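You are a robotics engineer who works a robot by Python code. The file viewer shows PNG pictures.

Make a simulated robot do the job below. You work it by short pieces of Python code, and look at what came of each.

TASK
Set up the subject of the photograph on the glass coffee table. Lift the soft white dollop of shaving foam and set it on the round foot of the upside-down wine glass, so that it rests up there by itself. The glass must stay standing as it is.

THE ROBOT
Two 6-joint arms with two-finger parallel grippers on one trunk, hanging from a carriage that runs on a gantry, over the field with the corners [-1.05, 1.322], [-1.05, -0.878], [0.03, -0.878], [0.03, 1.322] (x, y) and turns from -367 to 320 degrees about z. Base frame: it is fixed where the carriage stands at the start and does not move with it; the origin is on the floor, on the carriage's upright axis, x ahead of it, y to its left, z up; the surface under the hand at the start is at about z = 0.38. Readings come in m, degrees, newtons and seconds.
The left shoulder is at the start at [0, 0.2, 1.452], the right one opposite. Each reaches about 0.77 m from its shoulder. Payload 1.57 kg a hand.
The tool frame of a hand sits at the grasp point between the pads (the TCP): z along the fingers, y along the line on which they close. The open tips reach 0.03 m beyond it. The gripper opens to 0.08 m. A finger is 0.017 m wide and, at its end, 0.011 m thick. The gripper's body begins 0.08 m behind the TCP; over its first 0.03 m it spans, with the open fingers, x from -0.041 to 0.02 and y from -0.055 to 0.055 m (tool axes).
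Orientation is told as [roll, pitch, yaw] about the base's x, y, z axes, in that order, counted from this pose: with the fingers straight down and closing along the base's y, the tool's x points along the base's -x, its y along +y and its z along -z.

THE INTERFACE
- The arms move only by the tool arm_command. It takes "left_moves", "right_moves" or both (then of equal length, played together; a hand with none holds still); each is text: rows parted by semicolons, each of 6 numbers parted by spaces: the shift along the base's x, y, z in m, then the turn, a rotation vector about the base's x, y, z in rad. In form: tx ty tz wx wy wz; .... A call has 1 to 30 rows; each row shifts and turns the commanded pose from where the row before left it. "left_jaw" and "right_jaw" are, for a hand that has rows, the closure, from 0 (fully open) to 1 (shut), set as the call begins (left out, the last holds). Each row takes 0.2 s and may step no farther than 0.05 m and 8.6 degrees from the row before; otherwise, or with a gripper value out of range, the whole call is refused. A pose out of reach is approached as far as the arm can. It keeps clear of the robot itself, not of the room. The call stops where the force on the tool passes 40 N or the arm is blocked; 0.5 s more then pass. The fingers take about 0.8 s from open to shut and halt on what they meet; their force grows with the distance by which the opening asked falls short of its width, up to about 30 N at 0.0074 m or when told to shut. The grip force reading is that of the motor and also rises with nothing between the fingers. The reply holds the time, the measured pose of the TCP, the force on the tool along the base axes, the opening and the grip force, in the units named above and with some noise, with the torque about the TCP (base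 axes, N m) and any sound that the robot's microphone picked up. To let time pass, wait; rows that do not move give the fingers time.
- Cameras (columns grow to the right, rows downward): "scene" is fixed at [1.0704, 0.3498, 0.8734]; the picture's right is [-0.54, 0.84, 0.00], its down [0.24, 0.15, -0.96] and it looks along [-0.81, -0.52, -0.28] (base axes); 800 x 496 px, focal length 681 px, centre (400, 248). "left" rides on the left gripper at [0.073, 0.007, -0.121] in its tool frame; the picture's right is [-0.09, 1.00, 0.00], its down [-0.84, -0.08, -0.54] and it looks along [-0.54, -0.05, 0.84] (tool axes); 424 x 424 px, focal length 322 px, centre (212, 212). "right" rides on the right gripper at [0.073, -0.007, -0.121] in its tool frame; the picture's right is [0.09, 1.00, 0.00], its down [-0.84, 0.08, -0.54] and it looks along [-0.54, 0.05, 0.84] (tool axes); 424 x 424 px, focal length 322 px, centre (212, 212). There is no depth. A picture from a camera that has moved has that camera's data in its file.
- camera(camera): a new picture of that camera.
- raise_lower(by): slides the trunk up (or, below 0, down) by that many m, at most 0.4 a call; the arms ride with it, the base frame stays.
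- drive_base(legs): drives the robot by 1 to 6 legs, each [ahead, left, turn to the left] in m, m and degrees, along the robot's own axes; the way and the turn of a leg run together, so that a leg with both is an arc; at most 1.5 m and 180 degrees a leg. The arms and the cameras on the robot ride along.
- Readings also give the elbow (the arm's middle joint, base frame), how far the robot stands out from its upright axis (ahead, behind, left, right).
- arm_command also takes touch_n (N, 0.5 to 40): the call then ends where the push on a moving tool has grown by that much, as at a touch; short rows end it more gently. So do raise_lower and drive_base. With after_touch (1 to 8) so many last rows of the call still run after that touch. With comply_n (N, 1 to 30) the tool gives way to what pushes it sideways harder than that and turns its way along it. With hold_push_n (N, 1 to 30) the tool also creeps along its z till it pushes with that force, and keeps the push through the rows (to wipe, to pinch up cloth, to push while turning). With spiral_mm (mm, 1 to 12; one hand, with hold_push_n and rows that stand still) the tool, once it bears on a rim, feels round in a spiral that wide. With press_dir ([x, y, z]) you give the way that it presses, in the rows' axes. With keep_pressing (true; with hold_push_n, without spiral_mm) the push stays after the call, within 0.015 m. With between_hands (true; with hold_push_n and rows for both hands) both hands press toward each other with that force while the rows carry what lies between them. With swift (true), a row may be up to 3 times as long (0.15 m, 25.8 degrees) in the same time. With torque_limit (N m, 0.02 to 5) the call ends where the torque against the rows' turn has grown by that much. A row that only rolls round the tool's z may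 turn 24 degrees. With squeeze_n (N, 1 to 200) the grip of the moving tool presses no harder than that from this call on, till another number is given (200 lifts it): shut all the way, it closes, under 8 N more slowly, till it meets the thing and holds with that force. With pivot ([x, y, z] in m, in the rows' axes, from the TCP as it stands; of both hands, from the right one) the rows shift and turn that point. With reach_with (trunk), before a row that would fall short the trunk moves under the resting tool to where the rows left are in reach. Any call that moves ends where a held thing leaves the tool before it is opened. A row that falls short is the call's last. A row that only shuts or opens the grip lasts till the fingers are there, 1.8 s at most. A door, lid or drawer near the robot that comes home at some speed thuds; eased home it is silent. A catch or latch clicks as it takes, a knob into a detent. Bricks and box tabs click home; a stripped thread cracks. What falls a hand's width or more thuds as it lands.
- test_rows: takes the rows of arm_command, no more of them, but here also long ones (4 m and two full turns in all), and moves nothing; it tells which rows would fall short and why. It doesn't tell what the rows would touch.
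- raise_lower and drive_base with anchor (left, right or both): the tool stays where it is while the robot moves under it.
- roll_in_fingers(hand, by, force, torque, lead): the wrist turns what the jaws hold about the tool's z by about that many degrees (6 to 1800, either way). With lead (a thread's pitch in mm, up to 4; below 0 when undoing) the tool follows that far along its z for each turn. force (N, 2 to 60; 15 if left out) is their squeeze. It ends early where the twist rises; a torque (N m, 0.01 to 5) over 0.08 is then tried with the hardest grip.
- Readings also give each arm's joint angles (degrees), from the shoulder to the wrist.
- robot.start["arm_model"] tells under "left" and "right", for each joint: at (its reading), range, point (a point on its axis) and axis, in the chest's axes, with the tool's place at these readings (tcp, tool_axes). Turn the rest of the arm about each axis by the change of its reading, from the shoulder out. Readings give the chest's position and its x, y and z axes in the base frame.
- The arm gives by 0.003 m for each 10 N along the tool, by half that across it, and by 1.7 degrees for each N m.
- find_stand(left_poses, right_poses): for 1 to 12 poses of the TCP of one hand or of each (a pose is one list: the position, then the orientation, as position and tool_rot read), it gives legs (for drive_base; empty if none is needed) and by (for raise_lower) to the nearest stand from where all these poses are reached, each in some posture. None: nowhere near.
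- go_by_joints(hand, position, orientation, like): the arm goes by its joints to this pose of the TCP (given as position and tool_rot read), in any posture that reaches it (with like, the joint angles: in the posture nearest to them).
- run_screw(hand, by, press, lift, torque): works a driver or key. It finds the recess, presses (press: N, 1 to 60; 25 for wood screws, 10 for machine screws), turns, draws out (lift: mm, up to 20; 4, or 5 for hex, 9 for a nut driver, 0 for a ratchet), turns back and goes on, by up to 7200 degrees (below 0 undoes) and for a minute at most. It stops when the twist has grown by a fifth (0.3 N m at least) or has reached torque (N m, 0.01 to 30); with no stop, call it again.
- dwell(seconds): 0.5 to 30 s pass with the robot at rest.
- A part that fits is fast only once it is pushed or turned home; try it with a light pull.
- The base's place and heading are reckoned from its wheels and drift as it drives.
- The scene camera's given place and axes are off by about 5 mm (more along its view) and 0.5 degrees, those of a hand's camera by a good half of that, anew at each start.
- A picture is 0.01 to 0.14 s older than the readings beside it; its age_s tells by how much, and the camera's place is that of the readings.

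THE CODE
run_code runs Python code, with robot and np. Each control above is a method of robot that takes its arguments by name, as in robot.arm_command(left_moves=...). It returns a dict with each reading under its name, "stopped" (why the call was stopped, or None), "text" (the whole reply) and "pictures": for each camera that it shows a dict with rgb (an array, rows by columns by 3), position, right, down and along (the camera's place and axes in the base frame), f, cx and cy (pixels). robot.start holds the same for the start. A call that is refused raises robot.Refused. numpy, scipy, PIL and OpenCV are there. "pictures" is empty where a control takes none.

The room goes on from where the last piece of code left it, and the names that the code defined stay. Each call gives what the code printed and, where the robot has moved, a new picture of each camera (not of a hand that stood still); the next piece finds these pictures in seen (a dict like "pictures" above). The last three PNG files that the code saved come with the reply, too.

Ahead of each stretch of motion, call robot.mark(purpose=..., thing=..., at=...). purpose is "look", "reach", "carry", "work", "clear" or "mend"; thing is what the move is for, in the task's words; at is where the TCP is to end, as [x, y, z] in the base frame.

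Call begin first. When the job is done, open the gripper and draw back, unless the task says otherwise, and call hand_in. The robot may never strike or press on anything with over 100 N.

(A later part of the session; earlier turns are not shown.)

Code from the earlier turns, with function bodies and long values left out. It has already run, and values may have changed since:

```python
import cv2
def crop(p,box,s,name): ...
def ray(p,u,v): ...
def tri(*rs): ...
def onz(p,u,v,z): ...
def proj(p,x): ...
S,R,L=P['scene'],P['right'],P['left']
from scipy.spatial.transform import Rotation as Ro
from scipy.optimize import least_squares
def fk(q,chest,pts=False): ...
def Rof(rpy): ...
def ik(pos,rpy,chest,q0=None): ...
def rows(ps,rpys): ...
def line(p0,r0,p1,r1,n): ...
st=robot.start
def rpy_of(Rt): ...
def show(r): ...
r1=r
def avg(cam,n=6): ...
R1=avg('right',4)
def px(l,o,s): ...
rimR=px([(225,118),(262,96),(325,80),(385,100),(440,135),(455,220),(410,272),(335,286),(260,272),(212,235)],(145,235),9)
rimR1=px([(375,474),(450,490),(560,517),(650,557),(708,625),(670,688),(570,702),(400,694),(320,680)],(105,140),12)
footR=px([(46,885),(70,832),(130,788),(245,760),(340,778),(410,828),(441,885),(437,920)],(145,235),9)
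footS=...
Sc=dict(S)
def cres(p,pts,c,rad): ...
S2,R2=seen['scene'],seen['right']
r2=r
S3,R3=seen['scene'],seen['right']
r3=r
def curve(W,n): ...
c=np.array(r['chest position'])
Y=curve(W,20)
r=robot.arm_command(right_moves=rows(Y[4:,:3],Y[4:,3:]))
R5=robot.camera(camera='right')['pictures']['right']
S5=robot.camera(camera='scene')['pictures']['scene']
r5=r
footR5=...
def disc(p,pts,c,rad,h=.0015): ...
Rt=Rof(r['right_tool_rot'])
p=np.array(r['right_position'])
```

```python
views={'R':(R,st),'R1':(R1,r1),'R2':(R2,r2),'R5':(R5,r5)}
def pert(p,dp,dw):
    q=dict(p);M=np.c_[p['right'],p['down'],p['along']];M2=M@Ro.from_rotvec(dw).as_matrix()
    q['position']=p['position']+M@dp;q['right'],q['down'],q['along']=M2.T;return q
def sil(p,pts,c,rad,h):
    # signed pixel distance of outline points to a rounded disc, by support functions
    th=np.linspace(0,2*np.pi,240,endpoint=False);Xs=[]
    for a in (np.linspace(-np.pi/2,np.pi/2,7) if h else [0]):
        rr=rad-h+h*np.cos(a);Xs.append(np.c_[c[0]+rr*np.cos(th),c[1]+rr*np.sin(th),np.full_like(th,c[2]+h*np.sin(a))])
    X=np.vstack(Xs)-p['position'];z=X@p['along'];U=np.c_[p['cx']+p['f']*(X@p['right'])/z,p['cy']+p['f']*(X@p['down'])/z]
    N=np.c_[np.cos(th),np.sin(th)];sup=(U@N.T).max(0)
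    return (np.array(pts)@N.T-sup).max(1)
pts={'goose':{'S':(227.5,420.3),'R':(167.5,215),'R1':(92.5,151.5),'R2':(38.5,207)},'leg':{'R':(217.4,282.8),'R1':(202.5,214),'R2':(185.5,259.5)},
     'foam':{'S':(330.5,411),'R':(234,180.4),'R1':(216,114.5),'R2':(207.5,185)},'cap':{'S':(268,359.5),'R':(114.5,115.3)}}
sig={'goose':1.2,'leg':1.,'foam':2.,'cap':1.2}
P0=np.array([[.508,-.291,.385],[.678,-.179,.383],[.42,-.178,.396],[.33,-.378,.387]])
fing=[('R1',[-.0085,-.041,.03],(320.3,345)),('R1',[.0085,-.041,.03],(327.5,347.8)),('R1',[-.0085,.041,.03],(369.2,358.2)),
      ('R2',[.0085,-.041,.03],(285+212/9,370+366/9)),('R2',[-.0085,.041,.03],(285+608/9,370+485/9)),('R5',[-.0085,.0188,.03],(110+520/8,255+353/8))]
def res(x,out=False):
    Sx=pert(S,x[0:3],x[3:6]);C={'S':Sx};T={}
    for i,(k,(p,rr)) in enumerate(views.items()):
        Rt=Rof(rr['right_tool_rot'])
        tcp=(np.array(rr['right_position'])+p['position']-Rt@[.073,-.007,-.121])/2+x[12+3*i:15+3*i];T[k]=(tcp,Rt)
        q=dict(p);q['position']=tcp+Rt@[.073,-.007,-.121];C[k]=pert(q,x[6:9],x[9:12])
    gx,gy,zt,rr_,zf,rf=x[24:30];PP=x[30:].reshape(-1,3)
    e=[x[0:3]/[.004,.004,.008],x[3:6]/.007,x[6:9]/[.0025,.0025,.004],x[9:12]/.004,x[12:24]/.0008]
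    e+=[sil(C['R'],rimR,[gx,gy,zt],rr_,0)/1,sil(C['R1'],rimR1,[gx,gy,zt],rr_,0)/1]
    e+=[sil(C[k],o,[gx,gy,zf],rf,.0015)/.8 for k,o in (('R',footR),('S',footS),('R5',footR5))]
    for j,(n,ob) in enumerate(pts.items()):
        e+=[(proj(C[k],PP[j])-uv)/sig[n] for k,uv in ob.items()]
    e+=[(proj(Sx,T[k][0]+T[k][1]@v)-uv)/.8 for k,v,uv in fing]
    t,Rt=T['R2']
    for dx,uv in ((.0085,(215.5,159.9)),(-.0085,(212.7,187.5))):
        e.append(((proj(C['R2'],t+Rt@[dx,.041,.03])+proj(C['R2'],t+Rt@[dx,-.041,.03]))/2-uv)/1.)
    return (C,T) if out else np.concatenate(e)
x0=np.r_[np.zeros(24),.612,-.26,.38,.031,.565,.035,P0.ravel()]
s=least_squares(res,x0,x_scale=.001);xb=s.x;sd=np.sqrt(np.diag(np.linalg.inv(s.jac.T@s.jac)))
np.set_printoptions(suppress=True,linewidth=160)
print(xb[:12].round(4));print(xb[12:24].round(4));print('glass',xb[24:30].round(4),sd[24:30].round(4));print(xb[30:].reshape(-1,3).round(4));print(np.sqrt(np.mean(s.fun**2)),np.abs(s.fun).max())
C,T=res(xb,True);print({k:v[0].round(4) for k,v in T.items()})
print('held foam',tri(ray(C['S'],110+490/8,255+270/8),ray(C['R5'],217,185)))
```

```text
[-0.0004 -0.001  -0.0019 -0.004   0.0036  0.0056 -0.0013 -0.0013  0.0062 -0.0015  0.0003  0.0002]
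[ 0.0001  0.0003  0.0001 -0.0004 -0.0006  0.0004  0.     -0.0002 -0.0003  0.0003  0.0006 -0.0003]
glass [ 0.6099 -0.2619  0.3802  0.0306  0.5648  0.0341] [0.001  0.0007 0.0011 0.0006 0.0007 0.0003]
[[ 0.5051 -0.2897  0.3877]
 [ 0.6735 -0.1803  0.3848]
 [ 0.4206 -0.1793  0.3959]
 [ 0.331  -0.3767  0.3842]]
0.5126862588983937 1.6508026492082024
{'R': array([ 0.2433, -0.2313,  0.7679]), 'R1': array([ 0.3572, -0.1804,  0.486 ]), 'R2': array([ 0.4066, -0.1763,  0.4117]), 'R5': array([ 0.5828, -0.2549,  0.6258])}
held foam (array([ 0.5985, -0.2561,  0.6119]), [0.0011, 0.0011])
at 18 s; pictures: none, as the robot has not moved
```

```python
D=[.5958,-.2603,.5977]
rm=line(T['R5'][0],r['right_tool_rot'],D,[0.1,-38,-5.6],8)
t=robot.test_rows(right_moves=rm);print(t['text'])
if 'would fall short' not in t['text']:
    robot.mark(purpose='carry',thing='dollop of shaving foam',at=D)
    r=robot.arm_command(right_moves=rm,touch_n=2.5);show(r)
    R6=robot.camera(camera='right')['pictures']['right'];crop(R6,(110,60,320,265),5,'a.png')
    S6=robot.camera(camera='scene')['pictures']['scene'];crop(S6,(110,255,230,365),8,'b.png');r6=r
```

```text
every row is in reach
{'stopped': None, 't': 20.1, 'right_position': [0.5965, -0.2595, 0.5982], 'right_tool_rot': [-0.1, -38.4, -5.2], 'right_ft_force': [0.2, 0.1, -0.9], 'right_wrist_torque': [-0.02, -0.02, 0.01], 'right_gripper_width': 0.0355, 'right_grasp_force': 0.3, 'right_joint angles': [5.8, 45.6, 0.0, 30.5, 0.2, -37.8, -0.5], 'chest position': [-0.0016, 0.0007, 1.0515], 'left_position': [0.2091, 0.2229, 0.4577]}
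at 20 s; pictures: scene, right, a.png, b.png
```

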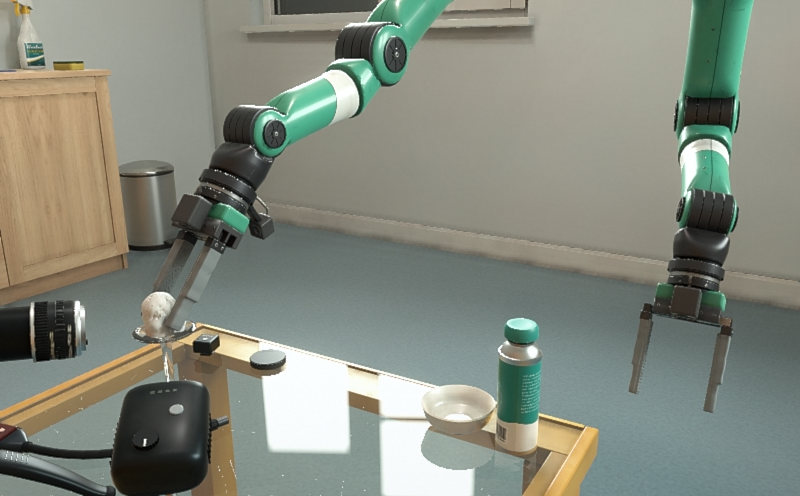

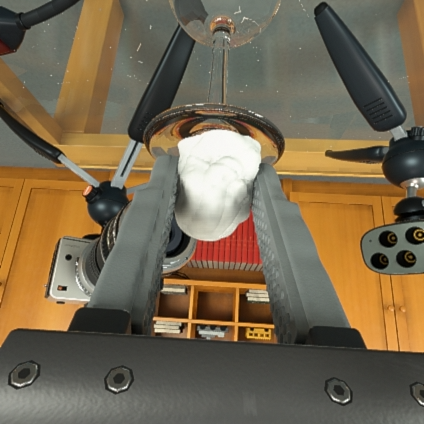

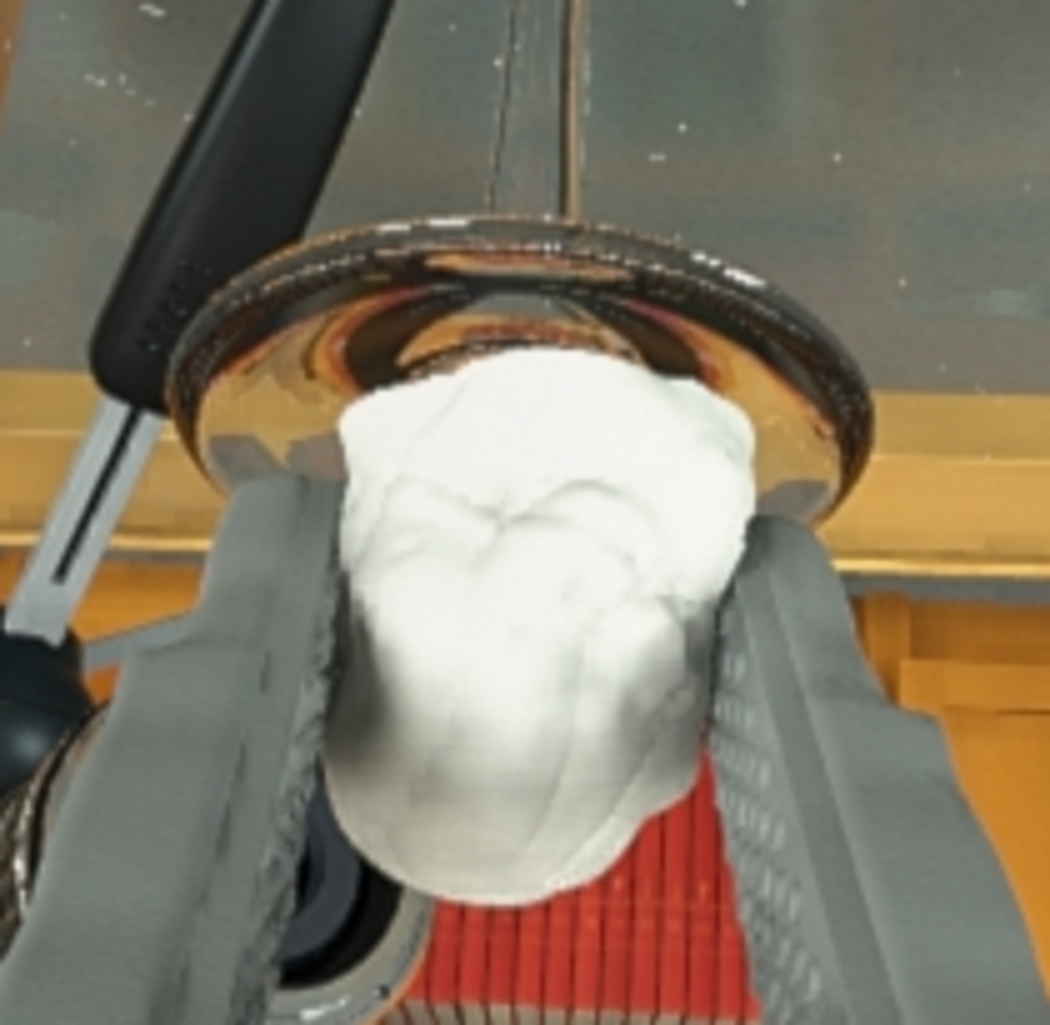

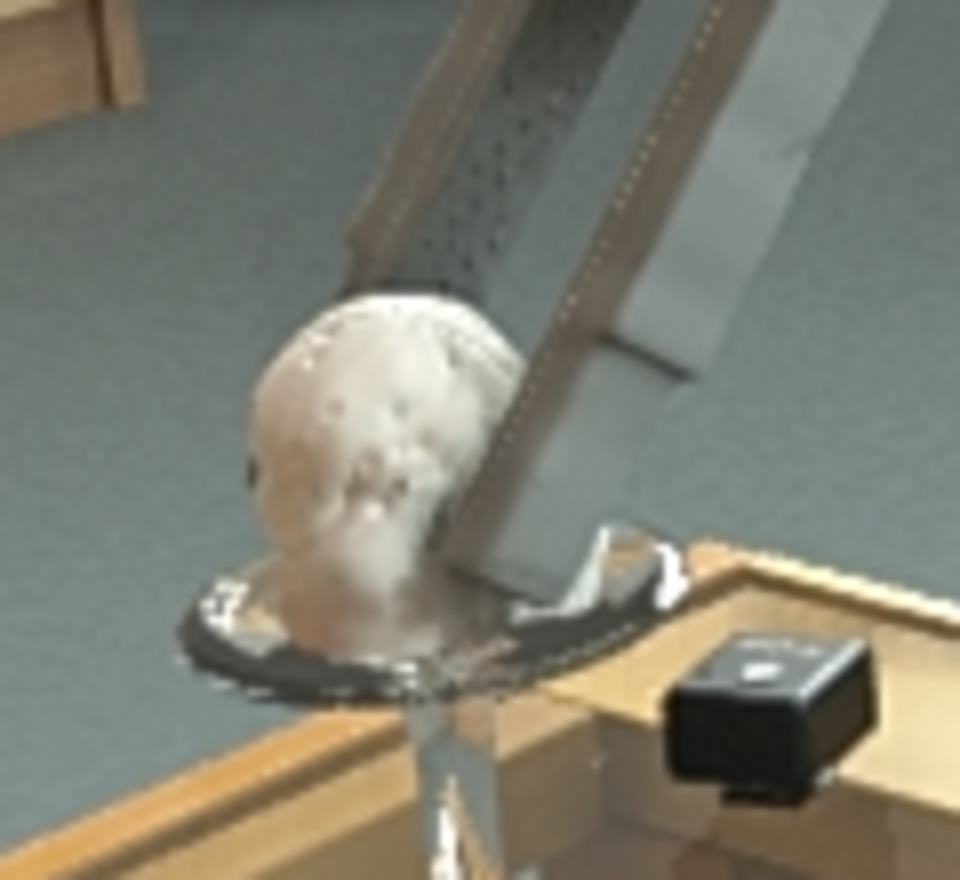

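```python
footR6=px([(163,395),(185,325),(250,268),(350,228),(490,212),(620,226),(730,262),(820,322),(874,410),(860,480),(825,522),(215,485),(180,445)],(110,60),5)
Rt=Rof(r['right_tool_rot']);tcp=np.array(r['right_position'])
q=dict(R6);q['position']=tcp+Rt@[.073,-.007,-.121];q=pert(q,xb[6:9],xb[9:12])
s=least_squares(lambda x:sil(q,footR6,x,xb[29],.0015),[.61,-.262,.565],x_scale=.001);print(s.x.round(4),np.abs(s.fun).max(),'TCP over foot top',tcp[2]-s.x[2]-.0015,'at pick',T['R2'][0][2]-xb[26])
print(tri(ray(C['S'],110+415/8,255+485/8),ray(q,216,184.5)))
```

```text
[ 0.6089 -0.263   0.5641] 0.8325531068595238 TCP over foot top 0.032644993201986494 at pick 0.03154572642937903
(array([ 0.6111, -0.2613,  0.5828]), [0.0008, 0.0008])
at 20 s; pictures: none, as the robot has not moved
```

```python
robot.mark(purpose='clear',thing='dollop of shaving foam',at=r['right_position'])
r=robot.arm_command(right_moves='0 0 0 0 0 0',right_jaw=0.0);show(r)
R7=robot.camera(camera='right')['pictures']['right'];crop(R7,(110,60,320,265),5,'a.png')
S7=robot.camera(camera='scene')['pictures']['scene'];crop(S7,(110,255,230,365),8,'b.png')
```

```text
{'stopped': None, 't': 20.9, 'right_position': [0.5967, -0.2597, 0.5983], 'right_tool_rot': [-0.1, -38.4, -5.3], 'right_ft_force': [0.1, 0.0, 0.8], 'right_wrist_torque': [-0.03, -0.01, 0.0], 'right_gripper_width': 0.0794, 'right_grasp_force': 0.1, 'right_joint angles': [5.8, 45.7, 0.0, 30.4, 0.2, -37.8, -0.5], 'chest position': [-0.0015, 0.0007, 1.0515], 'left_position': [0.2093, 0.2229, 0.4577]}
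at 21 s; pictures: scene, right, a.png, b.png
```

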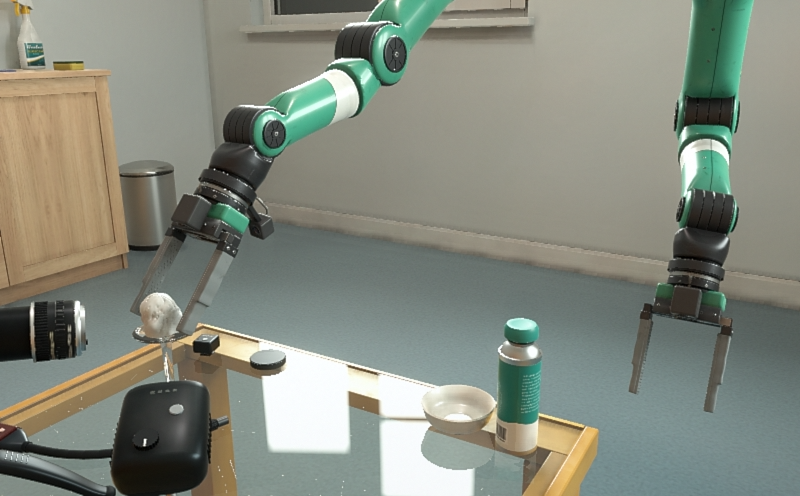

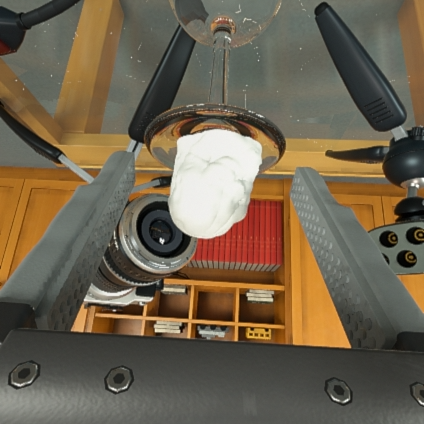

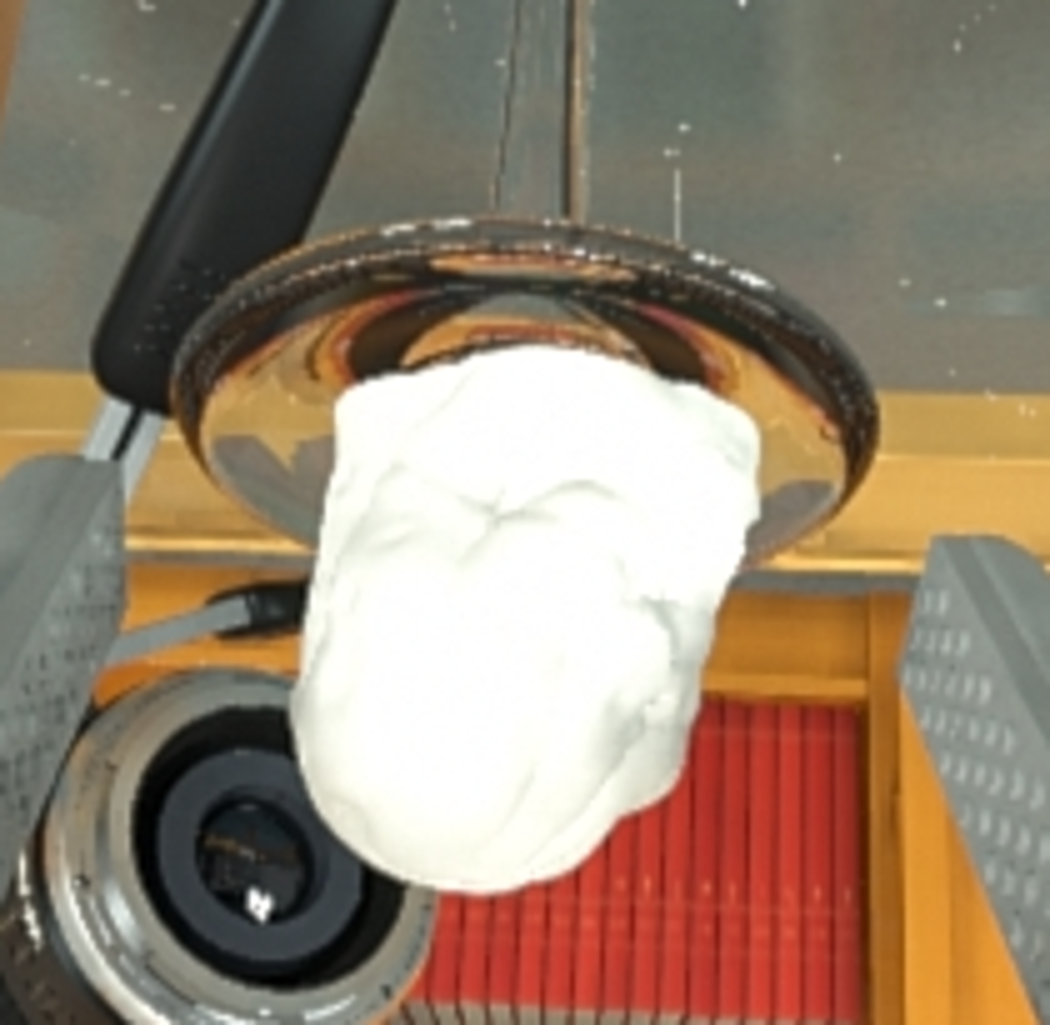

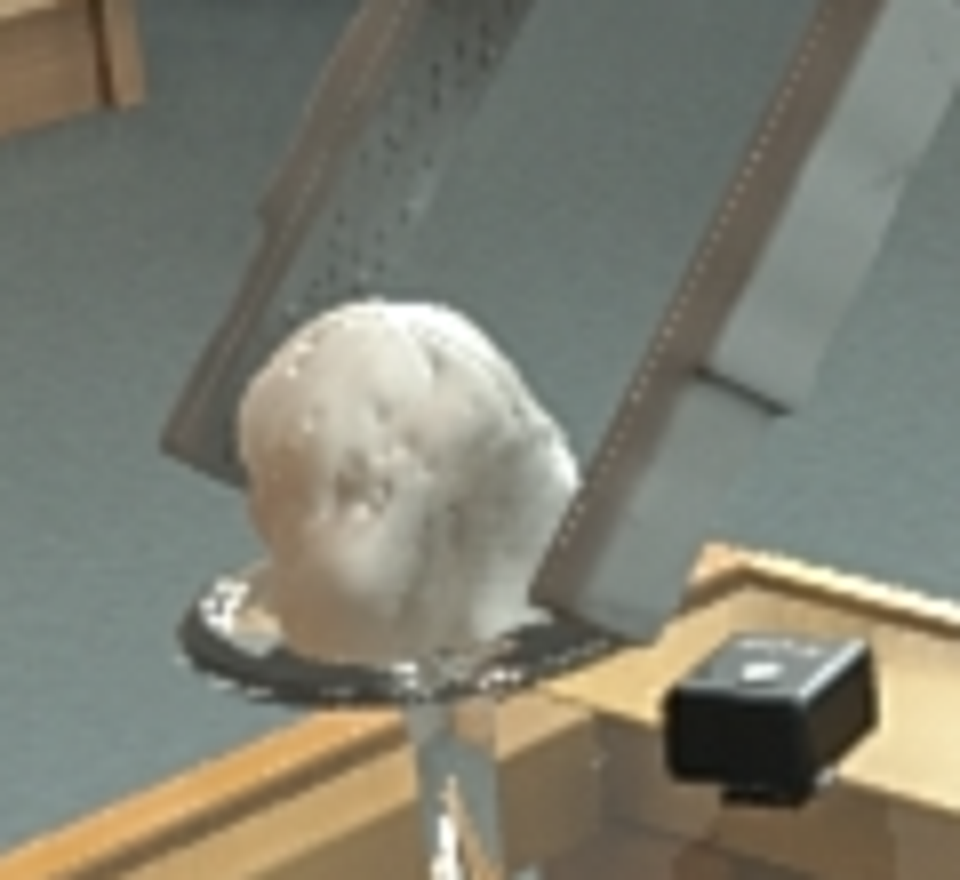

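```python
W=[np.r_[r['right_position'],r['right_tool_rot']],[.577,-.2578,.617,0,-42,-5.4],[.53,-.2533,.643,0,-51,-5.6],[.47,-.2475,.66,0,-60,-5.8]]
Y=curve(W,10)
print([ik(y[:3],y[3:],c)[0][5] for y in Y])
rm=rows(Y[:,:3],Y[:,3:]);t=robot.test_rows(right_moves=rm);print(t['text'])
if 'would fall short' not in t['text']:
    robot.mark(purpose='clear',thing='dollop of shaving foam',at=W[-1][:3])
    r=robot.arm_command(right_moves=rm);show(r)
    S8=robot.camera(camera='scene')['pictures']['scene'];crop(S8,(110,270,230,385),7,'a.png')
    robot.dwell(seconds=2)
    S9=robot.camera(camera='scene')['pictures']['scene'];crop(S9,(110,270,230,385),7,'b.png')
```

```text
[np.float64(-36.6), np.float64(-41.5), np.float64(-46.0), np.float64(-49.1), np.float64(-50.5), np.float64(-50.4), np.float64(-49.5), np.float64(-48.0), np.float64(-46.3), np.float64(-44.7), np.float64(-43.6)]
every row is in reach
{'stopped': None, 't': 23.5, 'right_position': [0.4701, -0.249, 0.6592], 'right_tool_rot': [0.4, -59.9, -6.2], 'right_ft_force': [0.8, 0.3, -0.1], 'right_wrist_torque': [0.02, 0.01, -0.05], 'right_gripper_width': 0.0794, 'right_grasp_force': 0.0, 'right_joint angles': [6.2, 1.6, 0.0, 102.0, 0.6, -43.7, -0.4], 'chest position': [-0.0015, 0.0007, 1.0515], 'left_position': [0.2094, 0.2229, 0.4577]}
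at 25 s; pictures: scene, right, a.png, b.png
```

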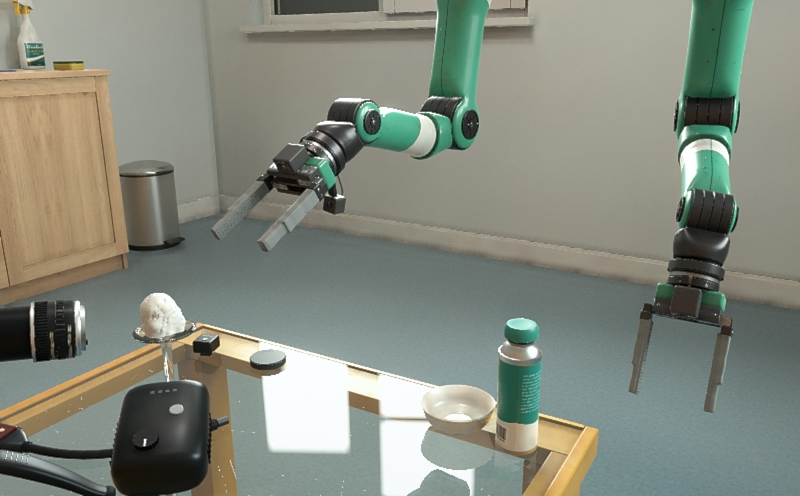

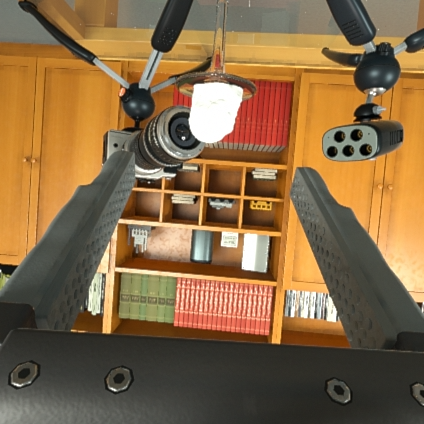

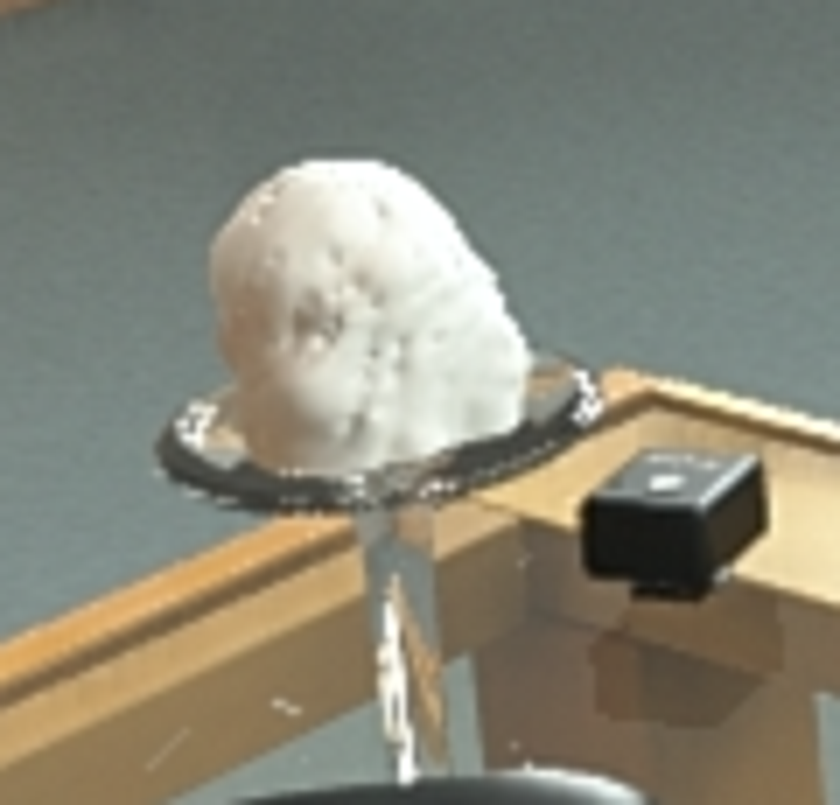

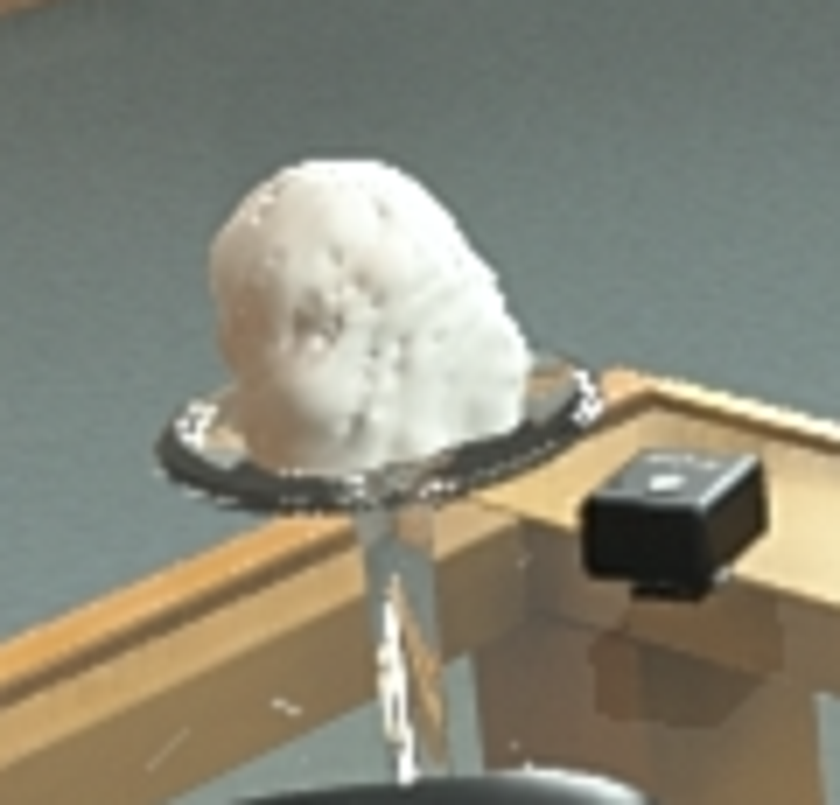

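Request:
hand_in()

```text
Handed in.
```

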